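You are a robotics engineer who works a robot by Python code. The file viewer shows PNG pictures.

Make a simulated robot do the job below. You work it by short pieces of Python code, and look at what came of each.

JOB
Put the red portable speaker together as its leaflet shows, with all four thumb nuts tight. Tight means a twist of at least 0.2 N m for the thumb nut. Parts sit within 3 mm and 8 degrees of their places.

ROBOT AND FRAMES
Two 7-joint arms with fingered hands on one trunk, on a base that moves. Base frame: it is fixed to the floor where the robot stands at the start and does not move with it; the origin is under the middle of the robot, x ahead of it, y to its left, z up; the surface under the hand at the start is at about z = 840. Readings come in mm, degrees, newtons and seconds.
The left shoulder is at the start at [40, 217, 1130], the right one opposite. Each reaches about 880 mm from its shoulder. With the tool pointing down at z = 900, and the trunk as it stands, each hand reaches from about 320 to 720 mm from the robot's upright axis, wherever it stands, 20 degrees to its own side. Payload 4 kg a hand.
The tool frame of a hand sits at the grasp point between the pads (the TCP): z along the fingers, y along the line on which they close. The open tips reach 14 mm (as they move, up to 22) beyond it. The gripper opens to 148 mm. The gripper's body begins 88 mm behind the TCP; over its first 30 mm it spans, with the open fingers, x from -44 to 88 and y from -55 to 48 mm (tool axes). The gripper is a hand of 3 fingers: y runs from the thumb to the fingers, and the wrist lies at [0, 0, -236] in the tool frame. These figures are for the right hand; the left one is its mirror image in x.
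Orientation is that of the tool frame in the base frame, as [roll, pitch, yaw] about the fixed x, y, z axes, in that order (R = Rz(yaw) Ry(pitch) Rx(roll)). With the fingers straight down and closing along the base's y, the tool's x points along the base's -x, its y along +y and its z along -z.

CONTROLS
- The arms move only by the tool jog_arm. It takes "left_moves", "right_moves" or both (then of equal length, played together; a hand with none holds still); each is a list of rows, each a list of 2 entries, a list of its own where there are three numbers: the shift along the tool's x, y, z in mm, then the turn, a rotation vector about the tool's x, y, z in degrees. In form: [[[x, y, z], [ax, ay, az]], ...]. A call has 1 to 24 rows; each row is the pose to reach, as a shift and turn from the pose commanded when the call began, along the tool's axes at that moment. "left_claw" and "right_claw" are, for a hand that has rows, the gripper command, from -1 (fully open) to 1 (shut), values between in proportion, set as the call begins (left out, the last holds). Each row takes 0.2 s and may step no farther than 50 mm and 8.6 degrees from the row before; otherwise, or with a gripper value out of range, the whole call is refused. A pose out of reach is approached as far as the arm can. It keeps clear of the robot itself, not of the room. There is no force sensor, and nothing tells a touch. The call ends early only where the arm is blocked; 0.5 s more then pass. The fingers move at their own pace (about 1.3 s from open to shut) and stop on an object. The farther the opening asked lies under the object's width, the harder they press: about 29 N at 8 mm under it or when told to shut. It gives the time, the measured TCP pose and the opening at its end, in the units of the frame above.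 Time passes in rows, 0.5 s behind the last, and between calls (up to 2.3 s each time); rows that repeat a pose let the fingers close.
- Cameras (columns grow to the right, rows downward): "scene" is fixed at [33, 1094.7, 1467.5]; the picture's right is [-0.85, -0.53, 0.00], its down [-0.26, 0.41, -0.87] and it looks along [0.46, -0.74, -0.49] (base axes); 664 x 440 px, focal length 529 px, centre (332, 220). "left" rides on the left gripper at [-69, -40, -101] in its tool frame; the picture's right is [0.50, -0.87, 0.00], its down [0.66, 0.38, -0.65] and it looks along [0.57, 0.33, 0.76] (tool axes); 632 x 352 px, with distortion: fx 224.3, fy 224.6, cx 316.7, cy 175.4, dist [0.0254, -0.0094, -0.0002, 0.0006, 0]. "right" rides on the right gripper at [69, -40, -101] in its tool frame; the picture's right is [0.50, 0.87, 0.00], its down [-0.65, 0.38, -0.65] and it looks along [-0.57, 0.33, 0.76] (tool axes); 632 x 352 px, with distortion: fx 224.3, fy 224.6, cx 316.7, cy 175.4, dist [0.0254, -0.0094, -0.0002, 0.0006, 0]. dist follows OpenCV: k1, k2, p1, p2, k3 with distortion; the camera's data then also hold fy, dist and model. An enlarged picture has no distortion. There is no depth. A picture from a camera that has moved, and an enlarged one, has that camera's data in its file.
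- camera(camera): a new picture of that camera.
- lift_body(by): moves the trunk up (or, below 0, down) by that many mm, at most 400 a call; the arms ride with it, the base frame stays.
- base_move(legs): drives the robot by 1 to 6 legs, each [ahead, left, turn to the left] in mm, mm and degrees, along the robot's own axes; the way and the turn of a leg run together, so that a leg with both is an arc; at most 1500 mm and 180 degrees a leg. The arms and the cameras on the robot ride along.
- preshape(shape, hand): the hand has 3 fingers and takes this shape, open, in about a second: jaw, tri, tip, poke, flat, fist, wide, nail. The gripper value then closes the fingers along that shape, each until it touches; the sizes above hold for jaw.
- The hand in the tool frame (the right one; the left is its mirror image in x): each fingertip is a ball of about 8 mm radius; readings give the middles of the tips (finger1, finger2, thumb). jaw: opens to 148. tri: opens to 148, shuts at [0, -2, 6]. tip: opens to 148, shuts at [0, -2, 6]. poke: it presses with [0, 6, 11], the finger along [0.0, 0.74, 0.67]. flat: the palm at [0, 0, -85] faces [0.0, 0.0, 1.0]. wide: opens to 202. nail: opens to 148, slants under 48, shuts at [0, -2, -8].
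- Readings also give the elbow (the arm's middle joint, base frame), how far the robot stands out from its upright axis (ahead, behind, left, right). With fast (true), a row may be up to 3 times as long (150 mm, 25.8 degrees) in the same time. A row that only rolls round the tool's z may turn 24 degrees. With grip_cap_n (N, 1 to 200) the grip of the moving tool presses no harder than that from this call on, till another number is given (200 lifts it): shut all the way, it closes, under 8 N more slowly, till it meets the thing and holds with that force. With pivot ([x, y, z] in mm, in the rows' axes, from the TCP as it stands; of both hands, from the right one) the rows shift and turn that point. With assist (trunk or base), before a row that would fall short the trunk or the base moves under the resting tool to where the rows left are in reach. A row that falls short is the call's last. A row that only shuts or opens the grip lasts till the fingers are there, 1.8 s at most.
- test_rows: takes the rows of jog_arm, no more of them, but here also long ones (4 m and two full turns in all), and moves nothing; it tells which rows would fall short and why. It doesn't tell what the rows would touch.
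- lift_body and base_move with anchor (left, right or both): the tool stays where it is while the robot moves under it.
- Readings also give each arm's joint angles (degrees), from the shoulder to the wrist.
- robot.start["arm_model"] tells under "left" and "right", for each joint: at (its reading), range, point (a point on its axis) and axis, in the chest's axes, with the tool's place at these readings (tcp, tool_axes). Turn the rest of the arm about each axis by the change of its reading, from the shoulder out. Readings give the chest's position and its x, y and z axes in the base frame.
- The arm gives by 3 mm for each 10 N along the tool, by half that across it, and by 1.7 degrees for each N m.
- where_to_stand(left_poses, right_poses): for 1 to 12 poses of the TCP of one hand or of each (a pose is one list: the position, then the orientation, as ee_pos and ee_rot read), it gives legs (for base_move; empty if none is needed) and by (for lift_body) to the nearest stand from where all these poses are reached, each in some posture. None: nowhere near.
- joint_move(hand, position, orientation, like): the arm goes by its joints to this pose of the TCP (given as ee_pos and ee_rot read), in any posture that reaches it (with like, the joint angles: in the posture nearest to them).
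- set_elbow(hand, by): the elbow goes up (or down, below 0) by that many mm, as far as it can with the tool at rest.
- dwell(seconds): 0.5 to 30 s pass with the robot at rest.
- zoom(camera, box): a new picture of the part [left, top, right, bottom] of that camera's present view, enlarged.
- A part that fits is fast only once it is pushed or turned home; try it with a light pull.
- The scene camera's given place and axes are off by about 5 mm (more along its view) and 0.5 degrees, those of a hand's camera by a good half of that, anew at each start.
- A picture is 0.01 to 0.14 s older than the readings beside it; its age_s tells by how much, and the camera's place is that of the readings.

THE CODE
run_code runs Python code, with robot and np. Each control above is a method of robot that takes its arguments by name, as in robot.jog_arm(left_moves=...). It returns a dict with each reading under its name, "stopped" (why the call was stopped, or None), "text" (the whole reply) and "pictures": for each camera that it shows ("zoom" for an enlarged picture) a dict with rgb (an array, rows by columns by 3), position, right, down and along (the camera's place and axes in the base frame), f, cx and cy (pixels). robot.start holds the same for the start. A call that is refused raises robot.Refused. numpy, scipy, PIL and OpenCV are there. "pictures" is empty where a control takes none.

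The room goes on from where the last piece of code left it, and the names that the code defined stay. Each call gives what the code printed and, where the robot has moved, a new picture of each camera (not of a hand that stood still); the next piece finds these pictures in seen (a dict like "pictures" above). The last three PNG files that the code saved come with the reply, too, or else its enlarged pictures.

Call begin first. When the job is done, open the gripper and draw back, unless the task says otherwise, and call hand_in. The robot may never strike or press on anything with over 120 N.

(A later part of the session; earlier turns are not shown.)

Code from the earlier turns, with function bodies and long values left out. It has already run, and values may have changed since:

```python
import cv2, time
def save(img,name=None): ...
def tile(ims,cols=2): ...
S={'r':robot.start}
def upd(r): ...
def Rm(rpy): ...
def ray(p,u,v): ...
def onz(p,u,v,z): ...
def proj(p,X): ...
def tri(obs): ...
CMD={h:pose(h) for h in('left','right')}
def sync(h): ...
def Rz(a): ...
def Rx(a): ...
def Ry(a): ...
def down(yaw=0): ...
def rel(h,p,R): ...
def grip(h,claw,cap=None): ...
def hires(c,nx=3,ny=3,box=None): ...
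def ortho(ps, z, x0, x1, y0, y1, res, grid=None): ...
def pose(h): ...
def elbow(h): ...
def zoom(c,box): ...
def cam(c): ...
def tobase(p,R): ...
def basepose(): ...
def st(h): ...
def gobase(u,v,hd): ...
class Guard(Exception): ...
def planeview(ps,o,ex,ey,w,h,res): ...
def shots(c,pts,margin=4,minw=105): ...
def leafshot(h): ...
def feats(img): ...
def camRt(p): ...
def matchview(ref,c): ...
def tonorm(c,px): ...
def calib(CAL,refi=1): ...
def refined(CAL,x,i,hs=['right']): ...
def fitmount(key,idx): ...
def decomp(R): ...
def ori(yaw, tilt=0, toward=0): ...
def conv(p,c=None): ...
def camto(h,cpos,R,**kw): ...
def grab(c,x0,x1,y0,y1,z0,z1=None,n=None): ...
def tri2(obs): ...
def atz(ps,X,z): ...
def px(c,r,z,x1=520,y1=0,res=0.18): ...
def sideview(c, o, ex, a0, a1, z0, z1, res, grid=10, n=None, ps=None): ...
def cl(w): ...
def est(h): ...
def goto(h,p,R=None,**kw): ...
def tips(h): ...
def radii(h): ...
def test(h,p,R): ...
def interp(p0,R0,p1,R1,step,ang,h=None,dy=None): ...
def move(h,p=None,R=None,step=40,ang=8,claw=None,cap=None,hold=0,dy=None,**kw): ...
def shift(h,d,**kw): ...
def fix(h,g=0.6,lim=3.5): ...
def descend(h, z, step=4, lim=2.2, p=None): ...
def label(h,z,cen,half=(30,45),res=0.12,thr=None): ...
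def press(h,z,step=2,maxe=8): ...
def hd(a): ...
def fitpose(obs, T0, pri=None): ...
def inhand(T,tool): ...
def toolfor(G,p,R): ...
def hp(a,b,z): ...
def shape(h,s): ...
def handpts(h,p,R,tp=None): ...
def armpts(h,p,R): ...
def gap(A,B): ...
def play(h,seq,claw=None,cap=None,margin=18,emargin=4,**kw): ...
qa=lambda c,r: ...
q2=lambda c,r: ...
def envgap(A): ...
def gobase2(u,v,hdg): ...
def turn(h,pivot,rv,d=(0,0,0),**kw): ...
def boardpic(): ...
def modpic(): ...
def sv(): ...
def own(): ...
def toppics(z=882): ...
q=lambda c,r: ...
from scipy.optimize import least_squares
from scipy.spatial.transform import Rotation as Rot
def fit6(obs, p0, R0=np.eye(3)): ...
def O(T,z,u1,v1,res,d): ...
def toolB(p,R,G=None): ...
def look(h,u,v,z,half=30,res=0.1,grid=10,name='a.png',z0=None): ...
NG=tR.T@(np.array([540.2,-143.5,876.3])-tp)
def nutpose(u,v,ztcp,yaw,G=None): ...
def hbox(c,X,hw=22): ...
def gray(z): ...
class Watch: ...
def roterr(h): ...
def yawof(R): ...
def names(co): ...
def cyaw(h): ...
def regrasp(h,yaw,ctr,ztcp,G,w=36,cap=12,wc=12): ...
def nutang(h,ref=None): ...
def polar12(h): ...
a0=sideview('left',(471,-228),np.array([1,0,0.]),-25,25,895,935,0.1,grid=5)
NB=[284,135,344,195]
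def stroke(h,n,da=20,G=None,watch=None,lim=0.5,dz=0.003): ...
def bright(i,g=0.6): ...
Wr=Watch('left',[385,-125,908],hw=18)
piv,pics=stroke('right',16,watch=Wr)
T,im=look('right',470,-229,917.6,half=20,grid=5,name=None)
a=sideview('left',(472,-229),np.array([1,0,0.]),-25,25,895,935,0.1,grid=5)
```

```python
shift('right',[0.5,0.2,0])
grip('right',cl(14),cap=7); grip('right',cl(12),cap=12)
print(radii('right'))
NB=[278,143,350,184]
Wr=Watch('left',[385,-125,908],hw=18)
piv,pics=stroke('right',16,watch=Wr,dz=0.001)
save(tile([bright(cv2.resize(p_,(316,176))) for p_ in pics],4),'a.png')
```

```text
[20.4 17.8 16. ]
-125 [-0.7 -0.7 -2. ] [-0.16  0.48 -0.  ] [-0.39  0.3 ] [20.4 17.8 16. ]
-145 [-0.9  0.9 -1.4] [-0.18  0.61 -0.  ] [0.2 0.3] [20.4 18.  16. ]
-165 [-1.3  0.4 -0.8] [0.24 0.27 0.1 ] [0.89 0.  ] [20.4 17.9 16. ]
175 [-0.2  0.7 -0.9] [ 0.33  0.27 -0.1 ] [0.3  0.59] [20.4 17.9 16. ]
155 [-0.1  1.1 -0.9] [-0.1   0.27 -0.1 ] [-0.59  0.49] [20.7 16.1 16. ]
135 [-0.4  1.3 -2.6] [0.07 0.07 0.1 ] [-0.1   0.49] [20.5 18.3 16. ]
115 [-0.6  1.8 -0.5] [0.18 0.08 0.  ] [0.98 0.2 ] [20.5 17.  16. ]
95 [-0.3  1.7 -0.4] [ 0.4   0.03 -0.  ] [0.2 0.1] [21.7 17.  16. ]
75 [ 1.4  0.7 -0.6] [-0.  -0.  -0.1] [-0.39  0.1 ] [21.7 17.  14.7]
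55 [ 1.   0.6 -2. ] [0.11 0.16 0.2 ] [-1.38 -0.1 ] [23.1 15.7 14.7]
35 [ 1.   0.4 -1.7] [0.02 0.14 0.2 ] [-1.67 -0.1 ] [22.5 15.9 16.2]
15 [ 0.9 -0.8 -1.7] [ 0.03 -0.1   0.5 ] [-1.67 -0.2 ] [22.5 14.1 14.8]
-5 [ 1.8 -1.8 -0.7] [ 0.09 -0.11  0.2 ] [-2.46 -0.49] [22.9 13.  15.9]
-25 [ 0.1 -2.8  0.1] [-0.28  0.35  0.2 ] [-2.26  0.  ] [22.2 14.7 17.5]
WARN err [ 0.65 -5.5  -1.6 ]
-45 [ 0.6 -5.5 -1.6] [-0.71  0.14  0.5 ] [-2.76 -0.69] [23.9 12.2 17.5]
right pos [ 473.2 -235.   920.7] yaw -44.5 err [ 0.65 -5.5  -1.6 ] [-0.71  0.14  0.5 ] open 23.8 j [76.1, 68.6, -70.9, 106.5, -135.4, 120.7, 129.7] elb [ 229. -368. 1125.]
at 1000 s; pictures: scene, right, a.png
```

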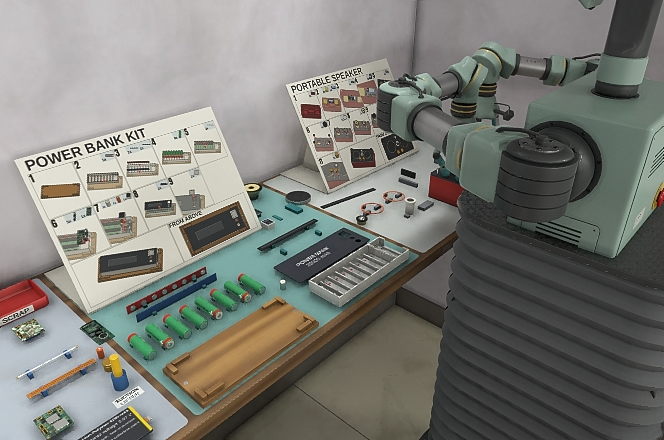

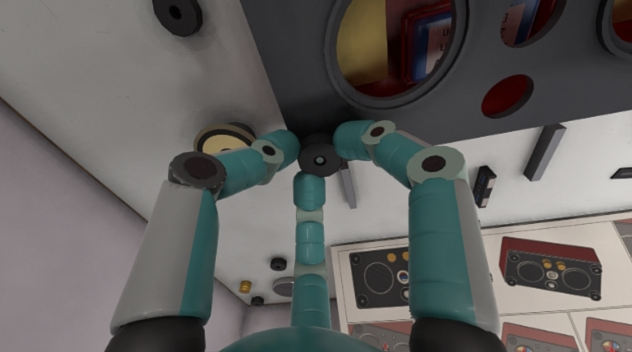

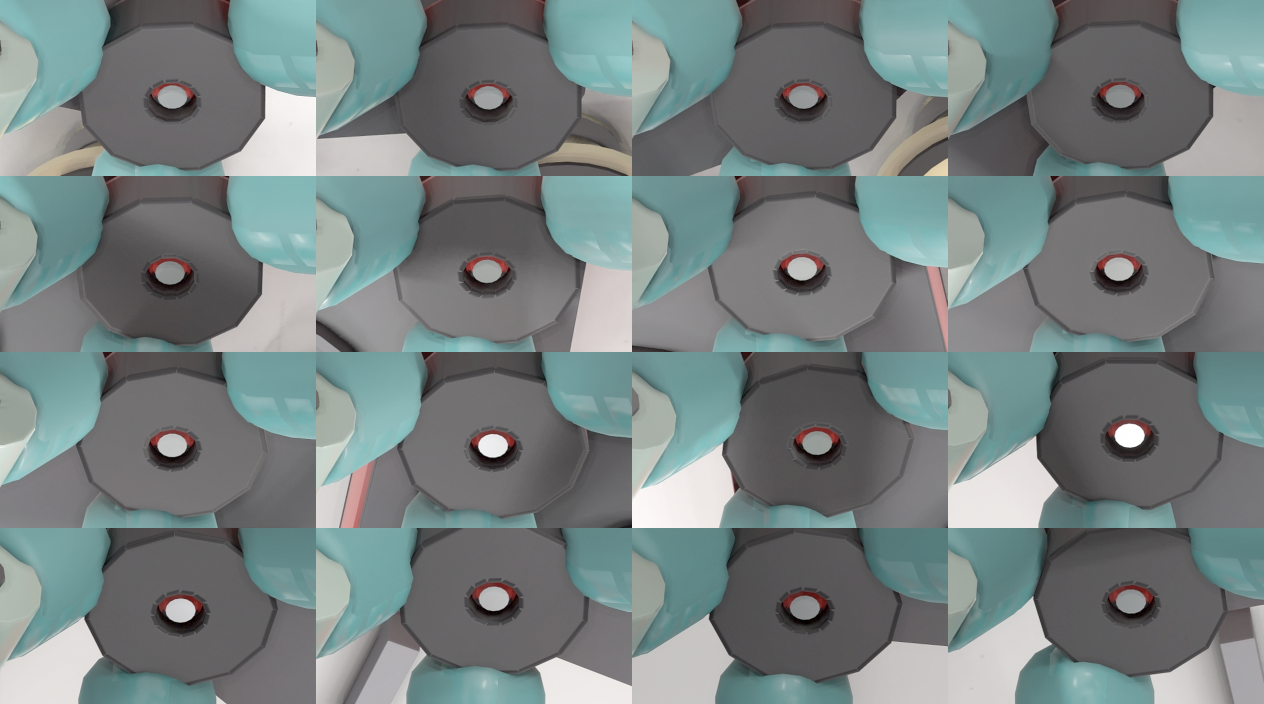

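```python
def raw(c): return robot.camera(camera=c)['pictures'][c]
KM=np.array([[224.3,0,316.7],[0,224.6,175.4],[0,0,1]]); DM=np.array([0.0254,-0.0094,-0.0002,0.0006,0])
def snapz(h):
    # four sharp background tiles away from the fingers
    return [zoom(h,b) for b in ([0,0,210,117],[211,0,421,117],[422,0,632,117],[500,150,632,224],[0,190,110,251])]
def springback(A,B):
    # rigid motion of the camera between two sets of the same tiles (scene points assumed near z 860)
    da=[];db=[]
    for a,b in zip(A,B):
        ga,gb=gray(a).astype(np.uint8),gray(b).astype(np.uint8)
        pts=cv2.goodFeaturesToTrack(ga,60,0.03,12)
        if pts is None: continue
        p2,ok,er=cv2.calcOpticalFlowPyrLK(ga,gb,pts,None,winSize=(41,41),maxLevel=4)
        p3,ok2,_=cv2.calcOpticalFlowPyrLK(gb,ga,p2,None,winSize=(41,41),maxLevel=4)
        g=(ok.ravel()>0)&(np.linalg.norm((p3-pts).reshape(-1,2),axis=1)<0.5)
        for x,y in zip(pts.reshape(-1,2)[g],p2.reshape(-1,2)[g]):
            f=lambda q_:(a['along']+a['right']*(q_[0]-a['cx'])/a['f']+a['down']*(q_[1]-a['cy'])/a['f'])
            u,v=f(x),f(y); da.append(u/np.linalg.norm(u)); db.append(v/np.linalg.norm(v))
    da,db=np.array(da),np.array(db); c=A[0]['position']
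    X=[]
    for u in da:
        t=(904.4-c[2])/u[2] if u[2]<-0.05 else 500; P=c+u*t
        if not(364<P[0]<486 and -246<P[1]<-10): P=c+u*min(500,(839-c[2])/u[2] if u[2]<-0.05 else 500)
        X.append(P-c)
    X=np.array(X)
    def f(x):
        Y=(X-x[:3])@Rot.from_rotvec(np.radians(x[3:])).as_matrix()
        return ((Y/np.linalg.norm(Y,axis=1)[:,None]-db)*1000).ravel()
    s=least_squares(f,np.zeros(6),loss='cauchy',f_scale=0.5)
    return s.x.round(2),len(X),np.median(np.abs(s.fun)).round(2)
A=snapz('right'); e0=roterr('right'); print(tips('right'))
grip('right',cl(40),cap=12); move('right',hold=2)
B=snapz('right'); print(e0.round(2),roterr('right').round(2),springback(A,B))
st('right'); print(radii('right'),tips('right'))
```

```text
[[ 463.59 -213.15  916.15]
 [ 484.26 -240.18  917.64]
 [ 461.42 -248.04  915.19]]
[-0.71  0.14  0.5 ] [ 0.07  0.35 -0.1 ] (array([ 0.03,  4.87,  1.2 ,  0.62,  0.17, -0.57]), 67, np.float64(0.44))
right pos [ 472.92 -229.97  921.8 ] yaw -45.1 err [ 0.37 -0.47 -0.5 ] [ 0.07  0.35 -0.1 ] open 39.9 j [75.8, 68.4, -70.5, 106.3, -134.6, 120.6, 130.3] elb [ 231. -367. 1124.]
[29.7 28.2 27.9] [[ 466.21 -201.03  915.48]
 [ 500.17 -237.23  916.22]
 [ 453.26 -249.8   915.8 ]]
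at 1002 s; pictures: scene, right, 2556_zoom.png, 2557_zoom.png, 2558_zoom.png
```

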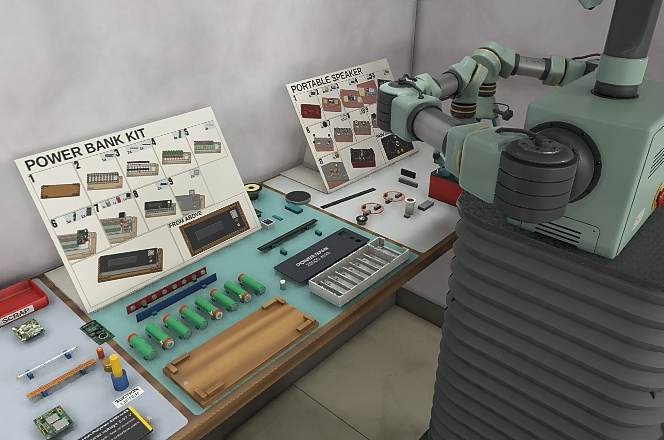

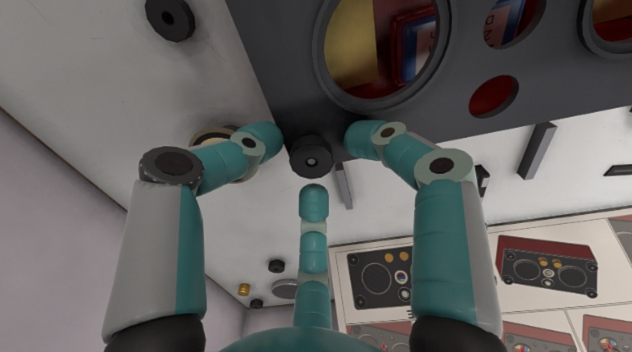

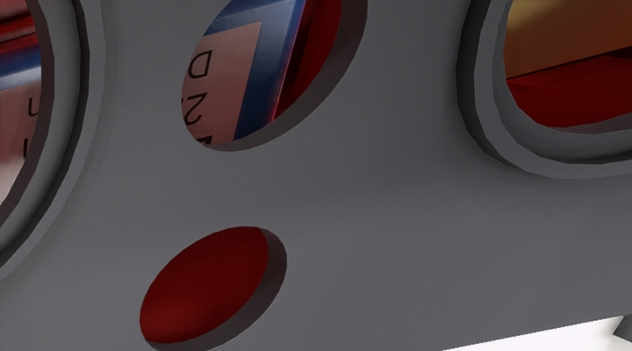

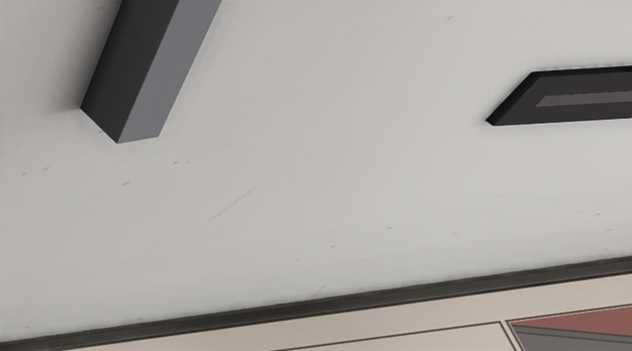

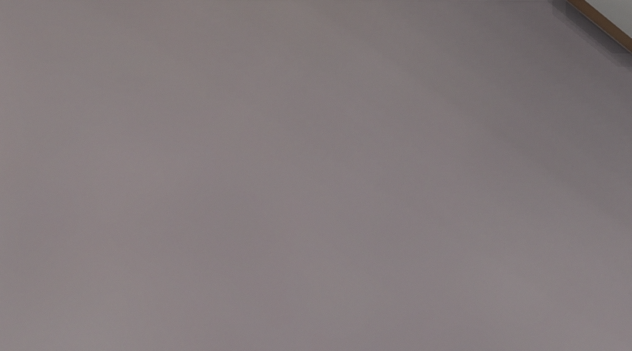

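```python
shift('right',[0,0,6])
move('right',CMD['right'][0],down(105),ang=24,dy=150)
shift('right',[0,0,-5],hold=1)
st('right'); st('left')
T,im=look('right',472,-229,917.3,half=20,grid=5,name=None); print(T[0]['position'],T[0]['tool'][0])
save(bright(im),'a.png')
```

```text
right pos [ 473.4 -230.4  922.7] yaw 105.1 err [ 0.85 -0.89 -0.6 ] [-0.25  0.14  0.1 ] open 39.4 j [90.0, 69.2, -89.1, 106.3, -126.1, 111.0, -14.3] elb [ 229. -371. 1155.]
left pos [425.21 -37.74 922.3 ] yaw 120.1 err [ 0.84 -1.26  3.6 ] [ 0.09  0.13 -0.01] open 24.5 j [89.9, -19.5, -89.2, 73.6, -126.2, 110.6, 87.7] elb [ 410.  245. 1155.]
[ 529.46 -290.54 1023.33] [ 472.6  -230.67  922.81]
at 1006 s; pictures: scene, right, a.png
```

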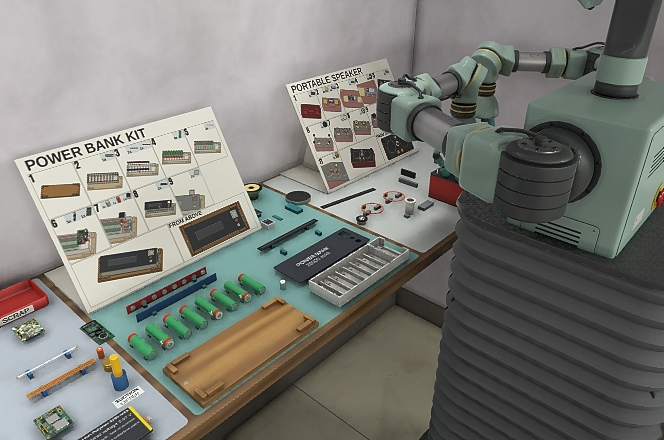

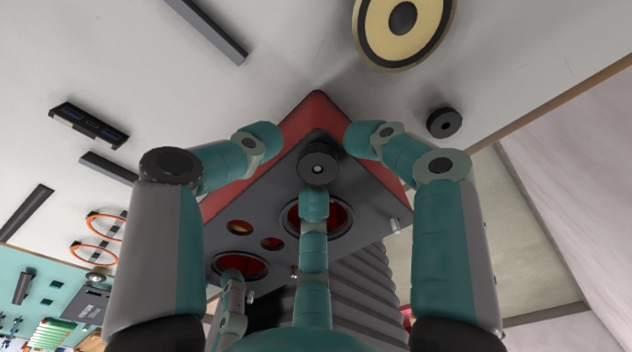

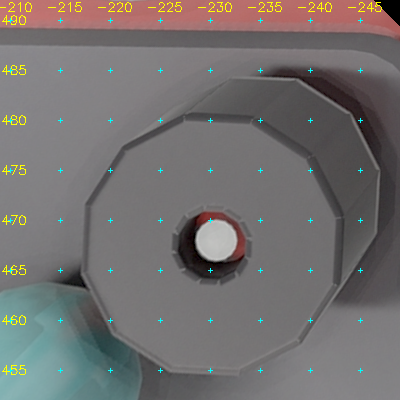

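```python
def centre(h,T,nut,yaw,ztop,dzt=4.1,G=None):
    G=NG if G is None else G
    o=down(yaw)@G
    d=np.array([nut[0]-o[0],nut[1]-o[1],ztop+dzt])-T[0]['tool'][0]
    p=CMD[h][0]+d
    move(h,[p[0],p[1],max(p[2],CMD[h][0][2])],down(yaw)); move(h,p,hold=1)
centre('right',T,(467.6,-230.2),117,917.2)
print(roterr('right').round(2))
grip('right',cl(14),cap=7); grip('right',cl(6),cap=25); move('right',hold=2)
print(radii('right'),(pose('right')[0]-CMD['right'][0]).round(1),roterr('right').round(2))
Wr=Watch('left',[385,-125,908],hw=18)
piv,pics=stroke('right',7,da=4,watch=Wr,dz=0,lim=0.75)
save(tile([bright(cv2.resize(p_,(316,176))) for p_ in pics],4),'a.png')
```

```text
[-0.05  0.31 -0.4 ]
[18.7 16.1 18.5] [-0.  -1.1 -1.9] [-0.14  0.27 -0.4 ]
113 [-0.2 -0.9 -2. ] [-0.21  0.24  0.1 ] [ 0.2 -0.1] [18.4 15.9 18.5]
109 [-0.4 -0.6 -1.7] [-0.25  0.12 -0.  ] [0.2 0.1] [17.8 16.  18.5]
105 [-0.4 -0.5 -0.5] [-0.57  0.57  0.5 ] [-0.49  0.1 ] [19.5 15.9 18.5]
101 [-0.4 -0.2 -0.4] [-0.35  0.24  0.4 ] [-0.88  0.2 ] [19.9 15.9 18.5]
97 [-0.2 -0.3 -0.4] [-0.69 -0.09  0.7 ] [-0.2  0. ] [19.9 15.9 16.8]
93 [ 0.2 -1.1 -1.5] [0.19 0.21 0.4 ] [-0.29 -0.2 ] [17.7 17.  16.8]
89 [ 0.6 -0.8 -1.6] [0.11 0.4  0.4 ] [ 0.1  -0.29] [18.1 17.4 16.8]
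right pos [ 469.12 -229.73  920.2 ] yaw 89.4 err [ 0.56 -0.76 -1.59] [0.11 0.4  0.4 ] open 21.8 j [87.8, 69.7, -86.4, 106.9, -126.8, 112.1, 1.0] elb [ 228. -370. 1154.]
at 1015 s; pictures: scene, right, a.png
```

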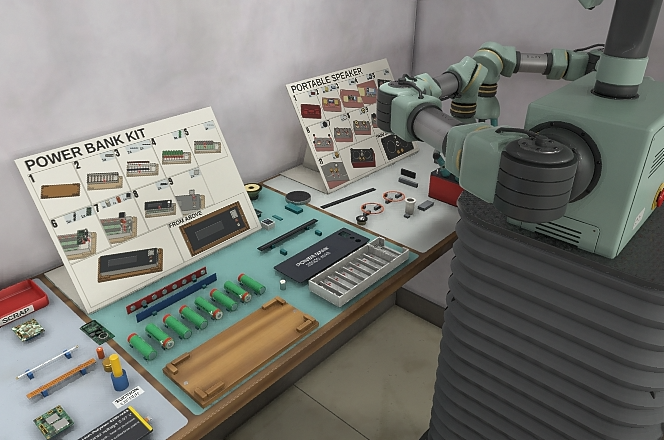

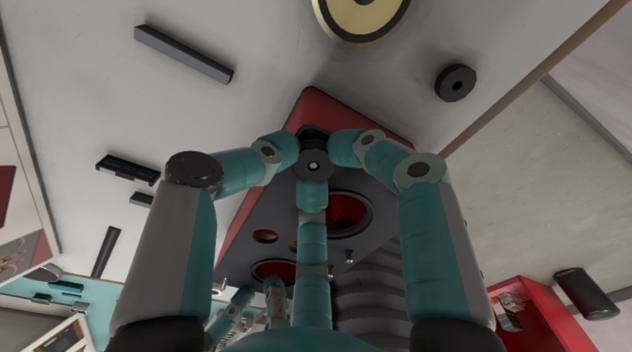

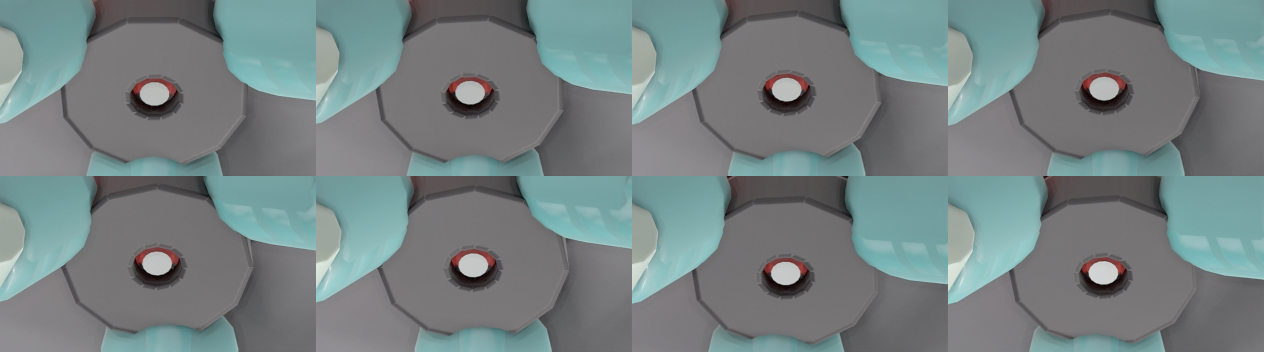

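```python
A=snapz('right'); e0=roterr('right')
grip('right',cl(42),cap=12); move('right',hold=2)
B=snapz('right'); print(e0.round(2),roterr('right').round(2),springback(A,B))
shift('right',[0,0,35],step=12)
st('right')
T,im=look('right',470,-229,917.2,half=20,grid=5,name=None); print(T[0]['position'],T[0]['tool'][0])
save(bright(im),'a.png')
print(S['r']['trunk travel left (down, up)'], S['r']['chest position'])
```

```text
[0.11 0.4  0.4 ] [ 0.31  0.39 -0.3 ] (array([-1.27, -0.1 ,  1.37,  0.05, -0.25, -0.52]), 79, np.float64(0.14))
right pos [ 468.85 -229.37  955.6 ] yaw 88.9 err [ 0.29 -0.4  -1.19] [ 0.11  0.3  -0.1 ] open 41.8 j [92.6, 69.6, -86.1, 106.7, -127.0, 118.0, -1.6] elb [ 227. -368. 1164.]
[ 506.92 -302.71 1055.69] [ 468.9  -228.94  955.53]
[-328.0, 178.0] [67.3, 167.7, 1155.1]
at 1019 s; pictures: scene, right, a.png
```

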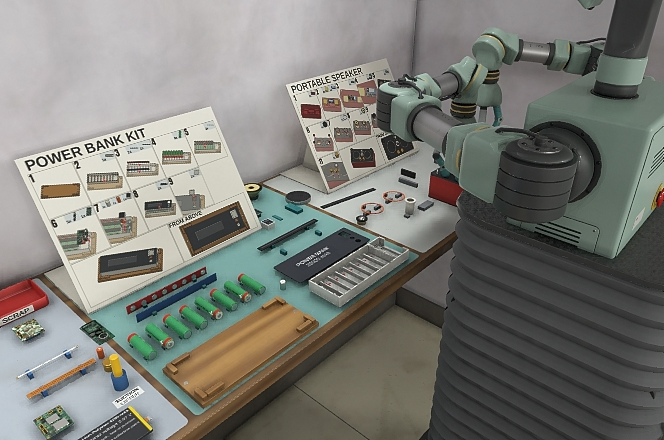

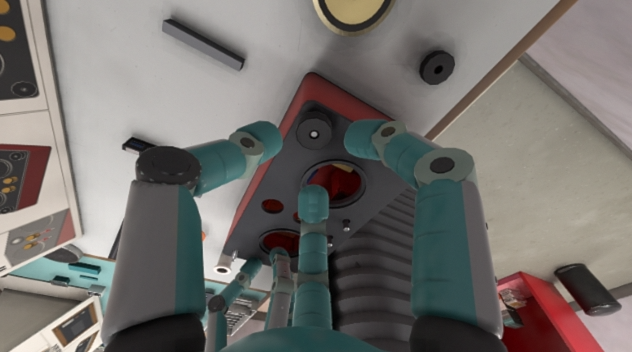

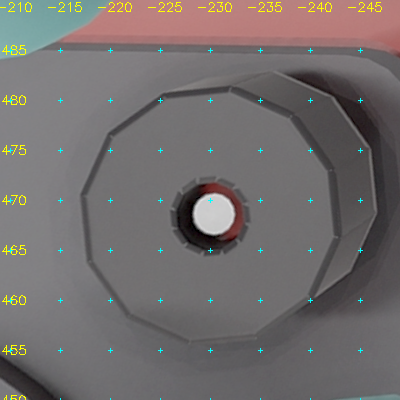

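```python
move('right',[440,-270,965],down(45),ang=8)
move('right',[390,-304,950],down(0),claw=cl(42),cap=10)
move('right',[390,-304,888],down(0),step=20,hold=1)
fix('right'); st('right')
T,im=look('right',390,-304,852.7,half=25,grid=5,name=None); print(T[0]['position'],T[0]['tool'][0])
save(bright(im),'a.png')
```

```text
right pos [ 390.16 -304.27  887.7 ] yaw -0.0 err [0.25 0.15 0.06] [0.05 0.15 0.02] open 41.8 j [74.3, 85.8, -79.1, 112.7, -125.6, 104.3, 83.9] elb [ 128. -401. 1147.]
[ 317.76 -343.81  988.36] [ 389.85 -304.7   887.39]
at 1025 s; pictures: scene, right, a.png
```

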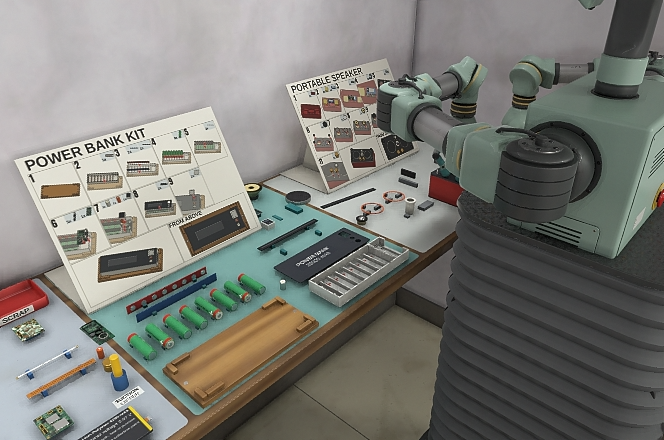

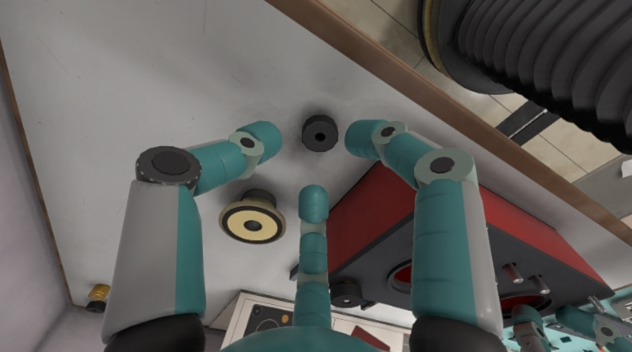

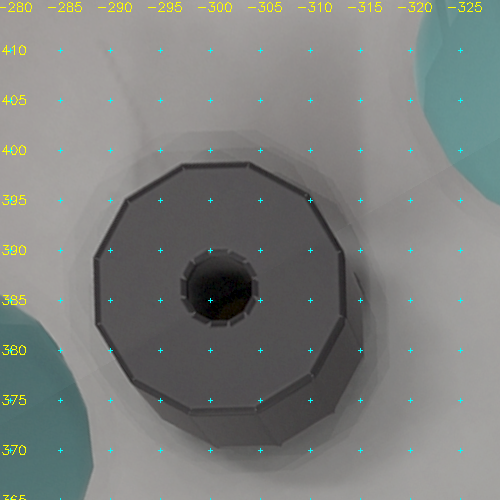

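```python
def findnut(h,u,v,z,half=22,res=0.15,T=None):
    if T is None: T=grab(h,u-half*0.8,u+half*0.8,v-half*0.8,v+half*0.8,z-3,z+3)
    im=ortho(T,z,u-half,u+half,v-half,v+half,res)
    g=np.log(cv2.GaussianBlur(cv2.cvtColor(im.astype(np.uint8),cv2.COLOR_RGB2GRAY).astype(np.float32),(0,0),1.0)+8)
    gm=np.hypot(cv2.Sobel(g,cv2.CV_32F,1,0),cv2.Sobel(g,cv2.CV_32F,0,1))/8
    gm=np.minimum(gm,0.04)
    n=int(14/res); best=None
    for th in np.arange(-15,15,1.5):
        K=np.zeros((2*n+1,2*n+1),np.uint8)
        an=np.radians(th+15+30*np.arange(12))
        P=np.c_[n-12.75/res*np.sin(an),n-12.75/res*np.cos(an)]
        cv2.polylines(K,[np.round(P*16).astype(np.int32)],True,255,3,cv2.LINE_AA,4)
        K=K.astype(np.float32); K/=K.sum()
        K2=np.zeros_like(K,np.uint8); cv2.circle(K2,(n,n),int(round(3.5/res)),255,4,cv2.LINE_AA); K2=K2.astype(np.float32); K2/=K2.sum()
        r=cv2.matchTemplate(gm,K+0.4*K2,cv2.TM_CCORR); _,mx,_,l=cv2.minMaxLoc(r)
        if best is None or mx>best[0]: best=(mx,th,l[0]+n,l[1]+n)
    mx,th,c,r=best
    ctr=np.array([u+half-r*res,v+half-c*res])
    o=bright(im).copy(); an=np.radians(th+15+30*np.arange(12))
    for a_ in an: cv2.circle(o,(int(round(c-12.9/res*np.sin(a_))),int(round(r-12.9/res*np.cos(a_)))),2,(0,255,0),-1)
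    cv2.circle(o,(c,r),2,(255,0,0),-1)
    return ctr,th,round(mx/0.04/1.4,2),T,o
ctr,th,sc,T,o=findnut('right',388,-302,852.7,T=T); print(ctr,th,sc)
assert np.linalg.norm(ctr-[386.2,-301])<0.6
def picknut(h,T,ctr,yaw):
    d=np.array(ctr)-T[0]['tool'][0][:2]; dz=CMD[h][0][2]-T[0]['tool'][0][2]
    p=CMD[h][0].copy(); p[:2]+=d; p[2]=866
    move(h,p,down(yaw),step=12)
    descend(h,856.5+dz,step=3)
    z0=est(h)[0][2]
    grip(h,cl(14),cap=7); move(h,hold=2); grip(h,cl(12),cap=12)
    st(h); print(radii(h))
    shift(h,[0,0,24],step=8,hold=1)
    p,R=est(h); zt=852.7+p[2]-z0
    c2,th2,sc,T2,o=findnut(h,p[0],p[1],zt)
    tp,tR=T2[0]['tool']; G=tR.T@(np.r_[c2,zt]-tp)
    print('in hand',G.round(2),th2,sc,radii(h))
    return G,o
NG2,o2=picknut('right',T,ctr,th)
save(np.hstack([o,o2]),'a.png')
```

```text
[ 386.45 -300.85] 1.5 0.95
descended [(863.7, 1.2), (861.4, 0.8), (859.1, 1.1), (856.7, 0.5)]
right pos [ 385.78 -301.29  856.5 ] yaw 1.5 err [-0.73 -0.72 -0.24] [ 0.21 -0.19  0.  ] open 23.1 j [70.2, 85.8, -80.8, 113.4, -125.0, 96.6, 86.9] elb [ 124. -400. 1140.]
[18.1 18.6 17.6]
in hand [0.2  0.54 3.83] 1.5 0.89 [18.1 18.6 17.6]
at 1032 s; pictures: scene, right, a.png
```

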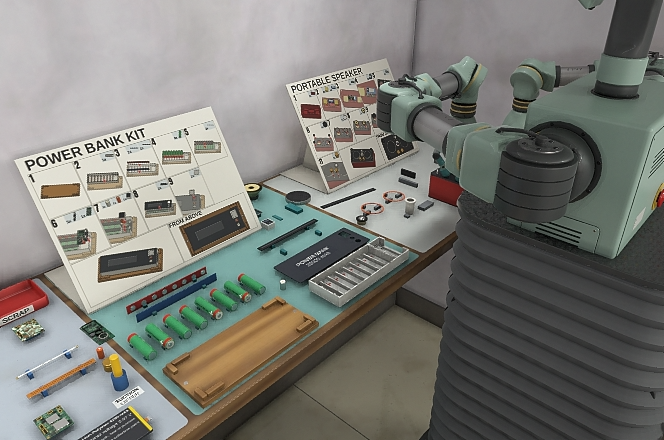

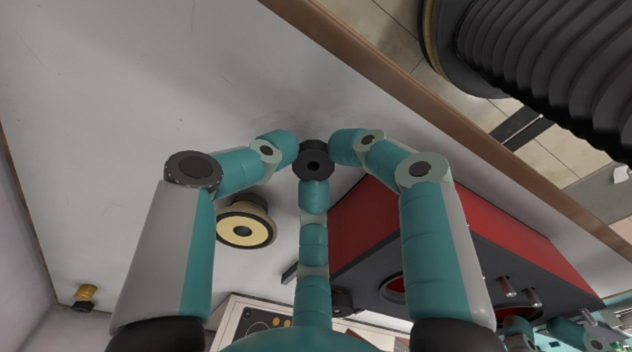

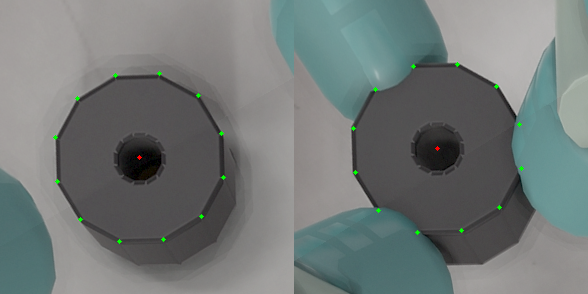

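```python
def overstud(h,u,v,G,yaws):
    out=[];Ts=[]
    for y in yaws:
        p,R=nutpose(u,v,955,y,G)
        dy=y-cyaw(h) if not out else y-yaws[0]
        move(h,p,R,step=25,hold=1,dy=dy); fix(h)
        T,i=look(h,u,v,916.5,half=15,name=None,grid=5,z0=900,res=0.075)
        n=T[0]['tool'][0]+T[0]['tool'][1]@G
        cv2.drawMarker(i,(int(round((v+15-n[1])/0.075)),int(round((u+15-n[0])/0.075))),(255,0,0),cv2.MARKER_CROSS,16,1)
        out.append(i); Ts.append(T); print('nut axis',n.round(2)); st(h)
    save(np.hstack(out),'a.png'); return Ts
shift('right',[0,0,75],step=25)
Ts=overstud('right',378,-230,NG2,[85,250])
```

```text
nut axis [ 377.63 -230.11  951.74]
right pos [ 378.57 -230.46  955.8 ] yaw 84.8 err [ 0.23 -0.54  0.46] [ 0.02  0.09 -0.1 ] open 22.1 j [81.7, 81.3, -73.0, 124.9, -127.8, 121.3, 6.9] elb [ 155. -395. 1151.]
nut axis [ 376.92 -231.08  950.55]
right pos [ 375.59 -230.28  954.3 ] yaw -110.3 err [-1.17  0.37 -0.33] [ 0.07 -0.24 -0.1 ] open 22.0 j [88.1, 82.0, -80.2, 125.5, -126.2, 118.7, -156.5] elb [ 151. -396. 1160.]
at 1043 s; pictures: scene, right, a.png
```

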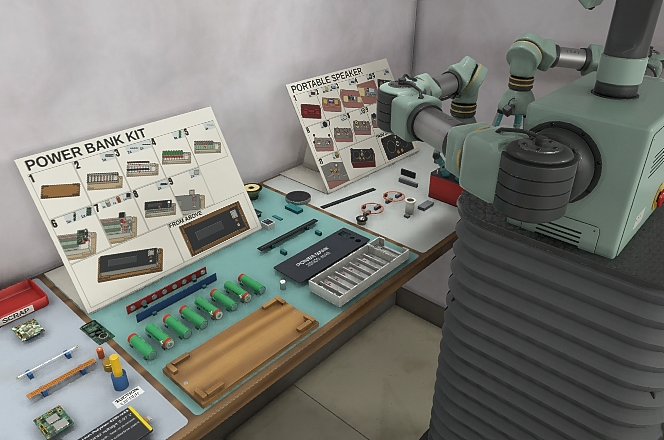

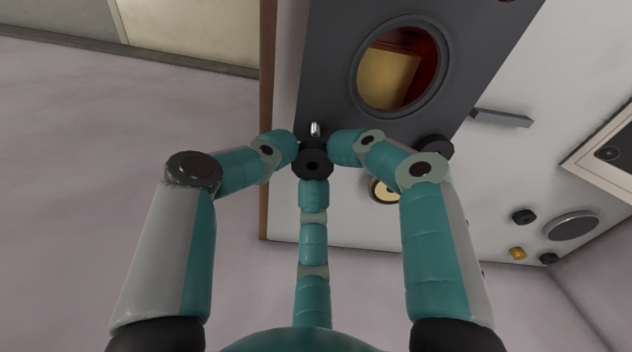

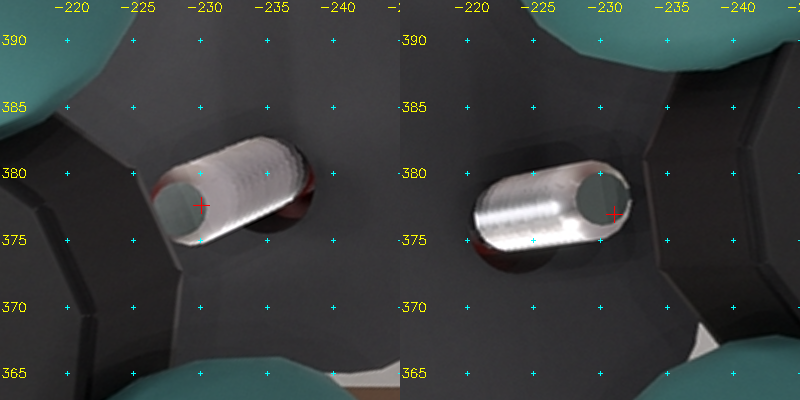

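```python
def seat(h,d):
    shift(h,[d[0],d[1],-18],step=9,hold=1)
    e0=est(h)[0][2]-CMD[h][0][2]
    log=[]
    for i in range(12):
        shift(h,[0,0,-2 if i<5 else -1])
        e=pose(h)[0]-CMD[h][0]
        log.append((float(round(CMD[h][0][2],1)), e.round(1).tolist()))
        if e[2]-e0>1.9: break
    print(round(e0,1),log); st(h); print(radii(h))
seat('right',(1.1,1.4))
z=zoom('right',NB); save(bright(z['rgb']),'a.png')
```

```text
0.2 [(934.6, [0.6, 0.4, 0.3]), (932.6, [2.2, -0.1, -0.3]), (930.6, [0.6, 0.7, -0.1]), (928.6, [0.2, 0.9, -0.0]), (926.6, [1.2, 0.8, 0.3]), (925.6, [1.2, 0.8, 1.3]), (924.6, [0.8, -0.1, 0.6]), (923.6, [0.8, -0.1, 1.2]), (922.6, [1.2, 0.1, 1.2]), (921.6, [1.2, 0.1, 1.8]), (920.6, [0.2, 0.9, 2.2])]
right pos [ 378.09 -228.31  922.8 ] yaw -110.3 err [0.23 0.93 2.17] [ 0.07 -0.24 -0.1 ] open 22.3 j [83.4, 82.0, -81.7, 125.6, -126.6, 111.9, -152.9] elb [ 152. -396. 1153.]
[17.9 17.8 18. ]
at 1051 s; pictures: scene, right, a.png
```

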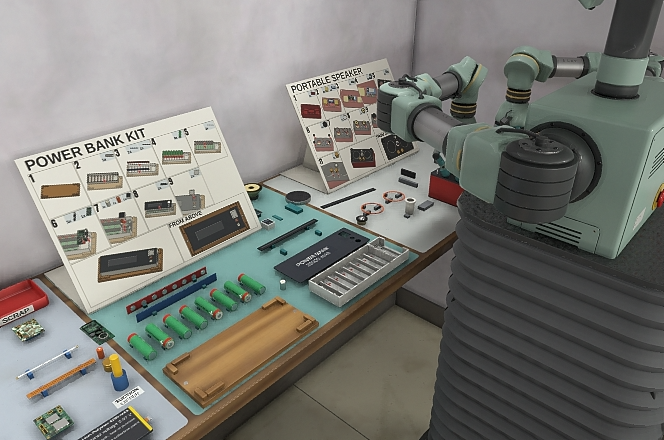

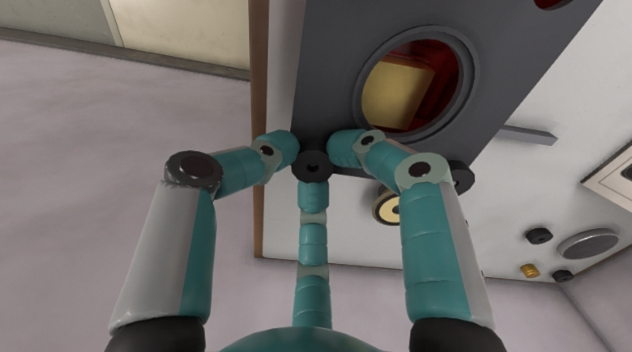

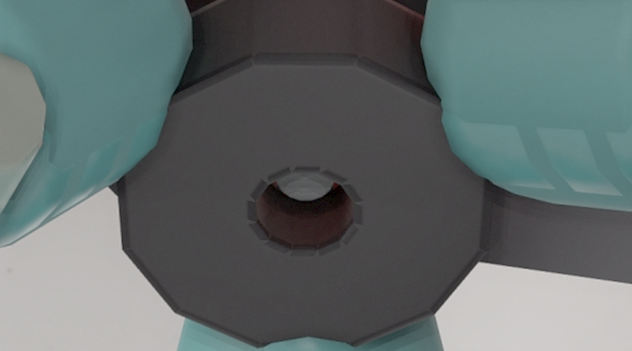

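```python
JR={'right':(255,-75),'left':(235,-95)}
def spin(h,deg,G,chunk=55,dz=0.0026,watch=None,lim=0.45):
    piv=CMD[h][0]+CMD[h][1]@G; done=0; r0=radii(h); out=[]
    while done<deg-0.1:
        da=min(chunk,deg-done); turn(h,piv,np.array([0,0,-float(da)]),d=(0,0,-dz*da)); done+=da
        re=roterr(h)[2]; r=radii(h); w=watch.d()[0] if watch else np.zeros(2); e=pose(h)[0]-CMD[h][0]
        out.append((round(done),float(round(re,1)),float(round(np.abs(r-r0).max(),1)),float(round(np.abs(w).max(),1)),float(round(np.linalg.norm(e[:2]),1))))
        if re>lim or np.abs(r-r0).max()>3.2 or np.abs(w).max()>3 or np.linalg.norm(e[:2])>3.5: print('STOP'); break
    print(out); return piv,done
def regrip(h,piv,ztop,yaw0,cap=12,G=None,w=36):
    G=NG if G is None else G
    grip(h,cl(w),cap=12)
    shift(h,[0,0,6])
    move(h,CMD[h][0].copy(),down(yaw0),ang=24,dy=(yaw0-cyaw(h))%360)
    shift(h,[0,0,-3.5],hold=1)
    ctr,th,sc,T,o=findnut(h,piv[0],piv[1],ztop)
    assert sc>0.6 and np.linalg.norm(ctr-piv[:2])<5,(ctr,piv,sc)
    yaw=yaw0-((yaw0-th)%30)
    if yaw0-yaw>24: yaw+=30
    centre(h,T,ctr,yaw,ztop,dzt=4.0,G=G)
    grip(h,cl(14),cap=7); grip(h,cl(12) if cap<=12 else cl(6),cap=cap)
    print('regrip',ctr.round(1),th,sc,'yaw',yaw,radii(h),(pose(h)[0]-CMD[h][0]).round(1))
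    return yaw,o
shift('right',[0,0,1.0])
Wr=Watch('left',[385,-125,908],hw=18)
piv,tot=spin('right',320,NG2,watch=Wr)
outs=[]
if tot>=319:
  for k in range(2):
    yaw,o=regrip('right',piv,920.1-tot/360*0.95,255); outs.append(o)
    Wr=Watch('left',[385,-125,908],hw=18)
    piv,dn=spin('right',yaw+72,NG,watch=Wr,chunk=55 if k==0 else 30); tot+=dn
    if dn<yaw+71: break
print(tot); st('right')
outs.append(cv2.resize(bright(zoom('right',NB)['rgb']),(526,outs[0].shape[0])))
save(np.hstack(outs),'a.png')
```

```text
[(55, 0.1, 0.8, 0.6, 1.5), (110, 0.2, 0.8, 0.3, 1.3), (165, 0.2, 0.8, 0.8, 0.5), (220, 0.1, 0.5, 0.1, 1.0), (275, 0.3, 0.9, 1.4, 0.7), (320, 0.2, 0.4, 0.9, 1.3)]
regrip [ 379.  -230.8] -10.5 0.92 yaw 259.5 [18.4 17.1 18.5] [1.  0.2 0.4]
[(55, 0.2, 1.6, 0.1, 0.9), (110, -0.0, 1.9, 0.6, 0.4), (165, 0.0, 0.5, 0.2, 2.2), (220, -0.1, 1.6, 0.2, 1.2), (275, 0.1, 1.8, 0.1, 1.5), (330, 0.0, 1.8, 0.6, 0.8), (332, 0.0, 1.8, 0.7, 0.6)]
regrip [ 379.2 -230.6] -10.5 0.93 yaw 259.5 [18.  17.9 17.6] [0.4 0.3 1. ]
[(30, 0.2, 0.3, 0.1, 1.1), (60, 0.2, 0.4, 0.2, 1.1), (90, 0.3, 0.8, 0.4, 1.1), (120, 0.4, 0.8, 0.4, 1.4), (150, 0.2, 0.8, 0.4, 0.9), (180, 0.1, 0.8, 0.7, 1.0), (210, 0.2, 0.8, 0.7, 1.2), (240, 0.2, 1.2, 0.8, 2.1), (270, -0.3, 0.8, 0.5, 2.2), (300, -0.0, 0.8, 0.5, 2.1), (330, -0.0, 0.9, 0.3, 1.7), (332, 0.2, 0.9, 0.5, 1.8)]
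983.0
right pos [ 379.32 -229.52  922.1 ] yaw -71.8 err [1.34 1.23 0.62] [0.19 0.06 0.2 ] open 23.6 j [38.8, 76.0, -30.6, 125.2, -141.1, 130.1, 157.2] elb [ 156. -387. 1098.]
at 1112 s; pictures: scene, right, a.png
```

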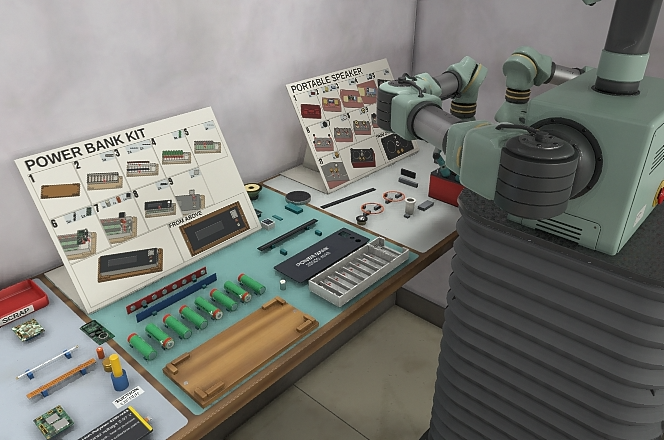

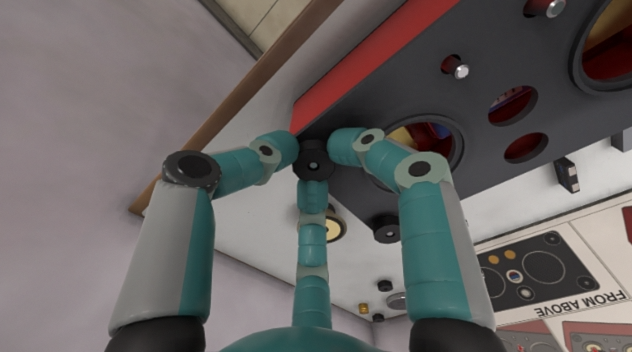

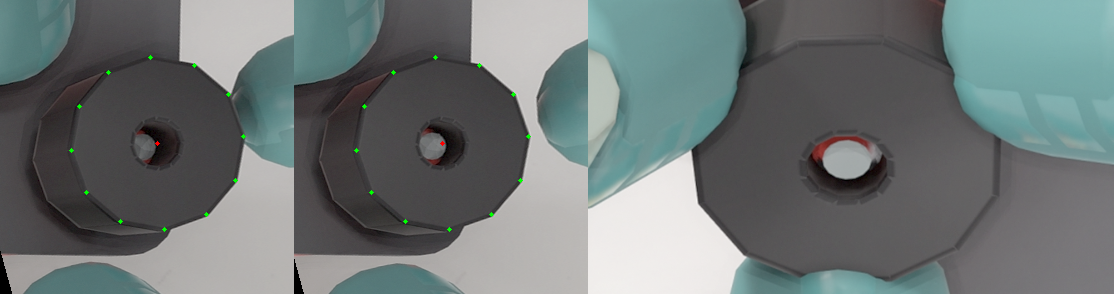

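```python
def tighten(h,piv,yaw0,watch=None,maxdeg=260,G=None,ztop=917.4):
    G=NG if G is None else G
    yaw,o=regrip(h,piv,ztop,yaw0,cap=25,G=G)
    move(h,hold=2)
    wt=watch() if watch else None
    piv=CMD[h][0]+CMD[h][1]@G; log=[]; pics=[zoom(h,NBH[h])['rgb']]; prev=0
    for i in range(int(maxdeg/8)):
        turn(h,piv,np.array([0,0,-8.]))
        re=roterr(h)[2]; e=pose(h)[0]-CMD[h][0]; w=wt.d()[0] if wt else np.zeros(2)
        log.append((8*i+8,float(round(re,1)),float(round(np.linalg.norm(e[:2]),1)),float(round(np.abs(w).max(),1))))
        pics.append(zoom(h,NBH[h])['rgb'])
        if re>=0.85 or (re>0.55 and prev>0.55) or np.linalg.norm(e[:2])>4 or np.abs(w).max()>3: break
        prev=re
    print(log,radii(h))
    A=snapz(h); grip(h,cl(42),cap=12); move(h,hold=2); B=snapz(h)
    sb=springback(A,B); print('springback',sb,'torque',round(-sb[0][5]/1.7,2))
    shift(h,[0,0,4],hold=1)
    ctr,th,sc,T,o2=findnut(h,piv[0],piv[1],917.2); print(ctr.round(1),th,sc)
    ims=[bright(cv2.resize(p_,(316,176))) for p_ in pics[-7:]]+[cv2.resize(np.pad(o2,((0,0),(117,117),(0,0))),(316,176))]
    save(tile(ims,4),'a.png')
    return piv,ctr,th
NBH={'right':NB,'left':[632-350,143,632-278,184]}
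piv,ctr,th=tighten('right',piv,225,watch=lambda:Watch('left',[385,-125,908],hw=18))
st('right')
```

```text
regrip [ 379.9 -231.5] -10.5 0.9 yaw 229.5 [17.1 17.4 16.2] [0.4 1.1 1.1]
WARN err [0.27 1.06 5.44]
[(8, 0.1, 0.8, 0.2), (16, 0.1, 0.8, 0.1), (24, 0.1, 0.8, 0.1), (32, 0.2, 0.5, 0.1), (40, -0.1, 0.5, 0.1), (48, 0.3, 0.5, 0.1), (56, -0.0, 0.3, 0.2), (64, 0.1, 0.3, 0.2), (72, 0.1, 0.3, 0.3), (80, 0.0, 1.1, 0.4), (88, -0.3, 0.7, 10.3)] [19.4 12.4  2. ]
springback (array([ 0.65,  5.1 ,  2.62, -0.56, -0.01,  0.26]), 41, np.float64(1.15)) torque -0.15
[ 385.3 -238.3] 4.5 0.4
right pos [ 378.45 -229.77  922.9 ] yaw 141.7 err [-1.03  0.31 -1.66] [ 0.02 -0.14  0.2 ] open 42.0 j [60.5, 80.4, -56.8, 125.3, -131.8, 118.2, -48.4] elb [ 155. -394. 1133.]
at 1136 s; pictures: scene, right, a.png
```

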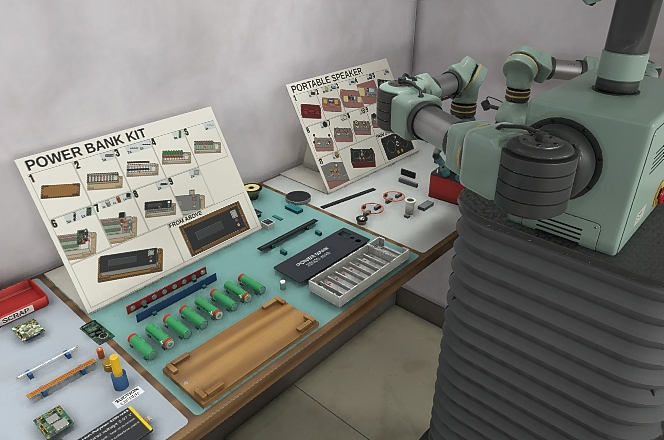

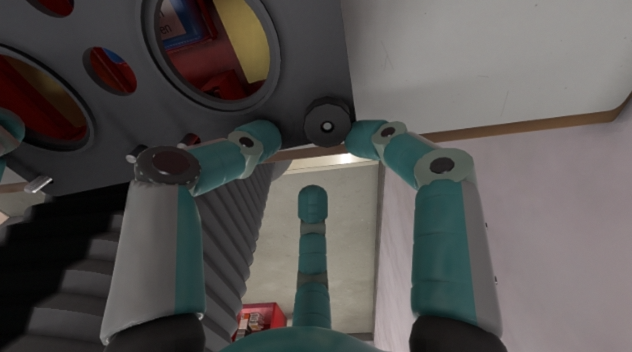

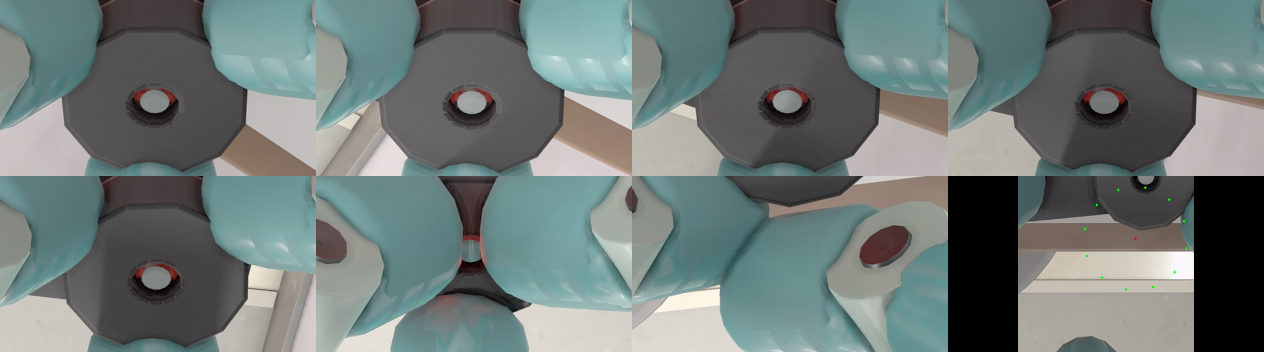

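```python
shift('right',[0,0,25],step=8)
move('right',[430,-215,975],down(90),claw=-1,hold=1); fix('right')
st('right'); st('left')
T5=grab('right',360,520,-260,-60,895,920)
im=ortho(T5,904.4,340,530,-280,0,0.3,grid=20)
save(bright(im),'a.png'); print(T5[0]['position'])
```

```text
right pos [ 430.29 -214.54  974.9 ] yaw 90.1 err [0.3  0.08 0.2 ] [-0.01 -0.04  0.1 ] open 147.3 j [69.0, 69.9, -53.1, 116.3, -142.3, 139.0, -9.3] elb [ 217. -373. 1127.]
left pos [425.94 -37.81 920.8 ] yaw 120.3 err [ 1.57 -1.34  2.1 ] [-0.03 -0.06  0.19] open 25.6 j [89.2, -19.4, -89.5, 73.8, -126.7, 110.0, 88.3] elb [ 406.  246. 1158.]
[ 469.23 -287.09 1074.88]
at 1145 s; pictures: scene, right, a.png
```

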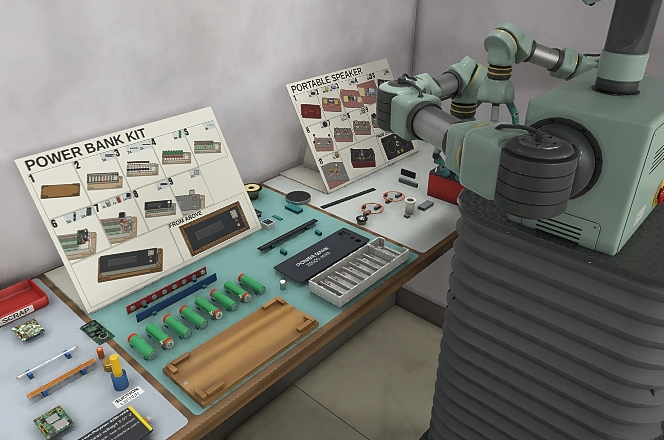

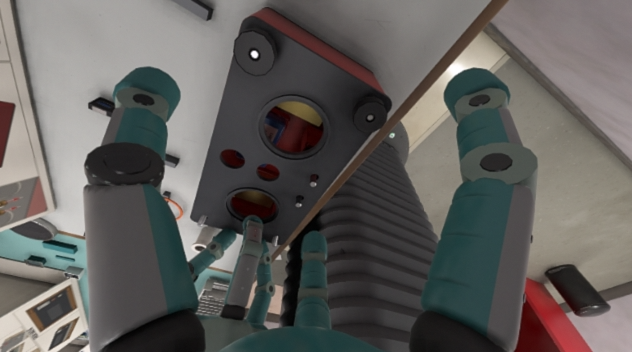

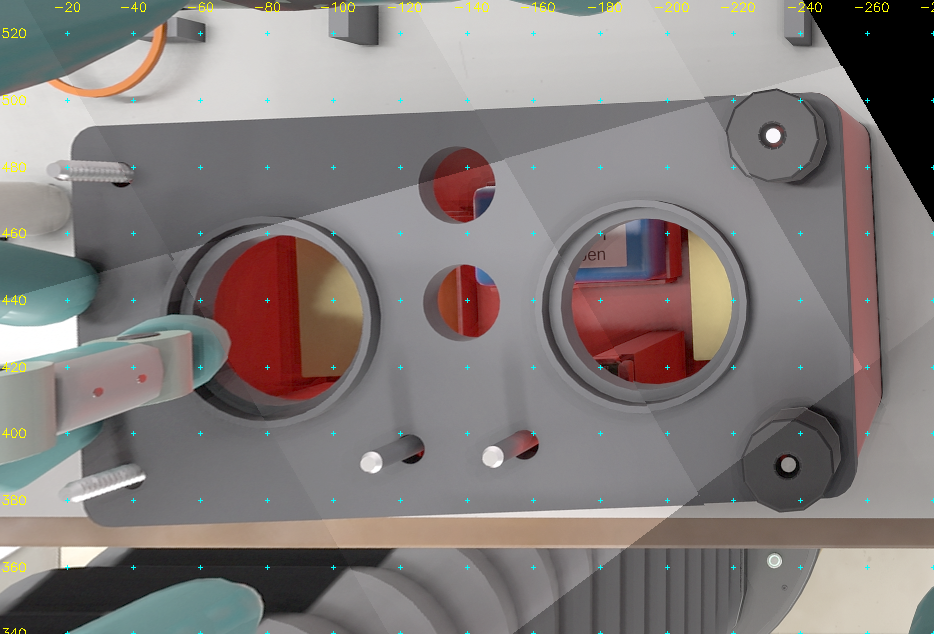

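```python
HC=np.array([437.6,-137.3]); HY=2.5
print(hp(0,92.3,950),hp(-45.3,-101.1,917))
shift('left',[0,0,14],step=7)
move('left',hp(0,90.5,932),down(122.5),hold=1); fix('left')
descend('left',916,step=2,lim=3.2)
st('left'); print(radii('left'))
move('right',[397,-240,950],down(195),claw=cl(38),dy=105,cap=12)
move('right',[397,-240,926],hold=1,step=12); fix('right'); st('right')
ctr,th,sc,T,o=findnut('right',396.4,-240.2,917.3); print(ctr,th,sc,T[0]['tool'][0],CMD['right'][0])
save(o,'a.png')
```

```text
Traceback (most recent call last):
  File "code148", line 2, in <module>
    print(hp(0,92.3,950),hp(-45.3,-101.1,917))
          ~~^^^^^^^^^^^^
  File "code40", line 24, in hp
    def hp(a,b,z): return HC+Rz(HY)@np.array([a,b,z])
                          ~~^~~~~~~~~~~~~~~~~~~~~~~~~
ValueError: operands could not be broadcast together with shapes (2,) (3,)
at 1145 s; pictures: none, as the robot has not moved
```

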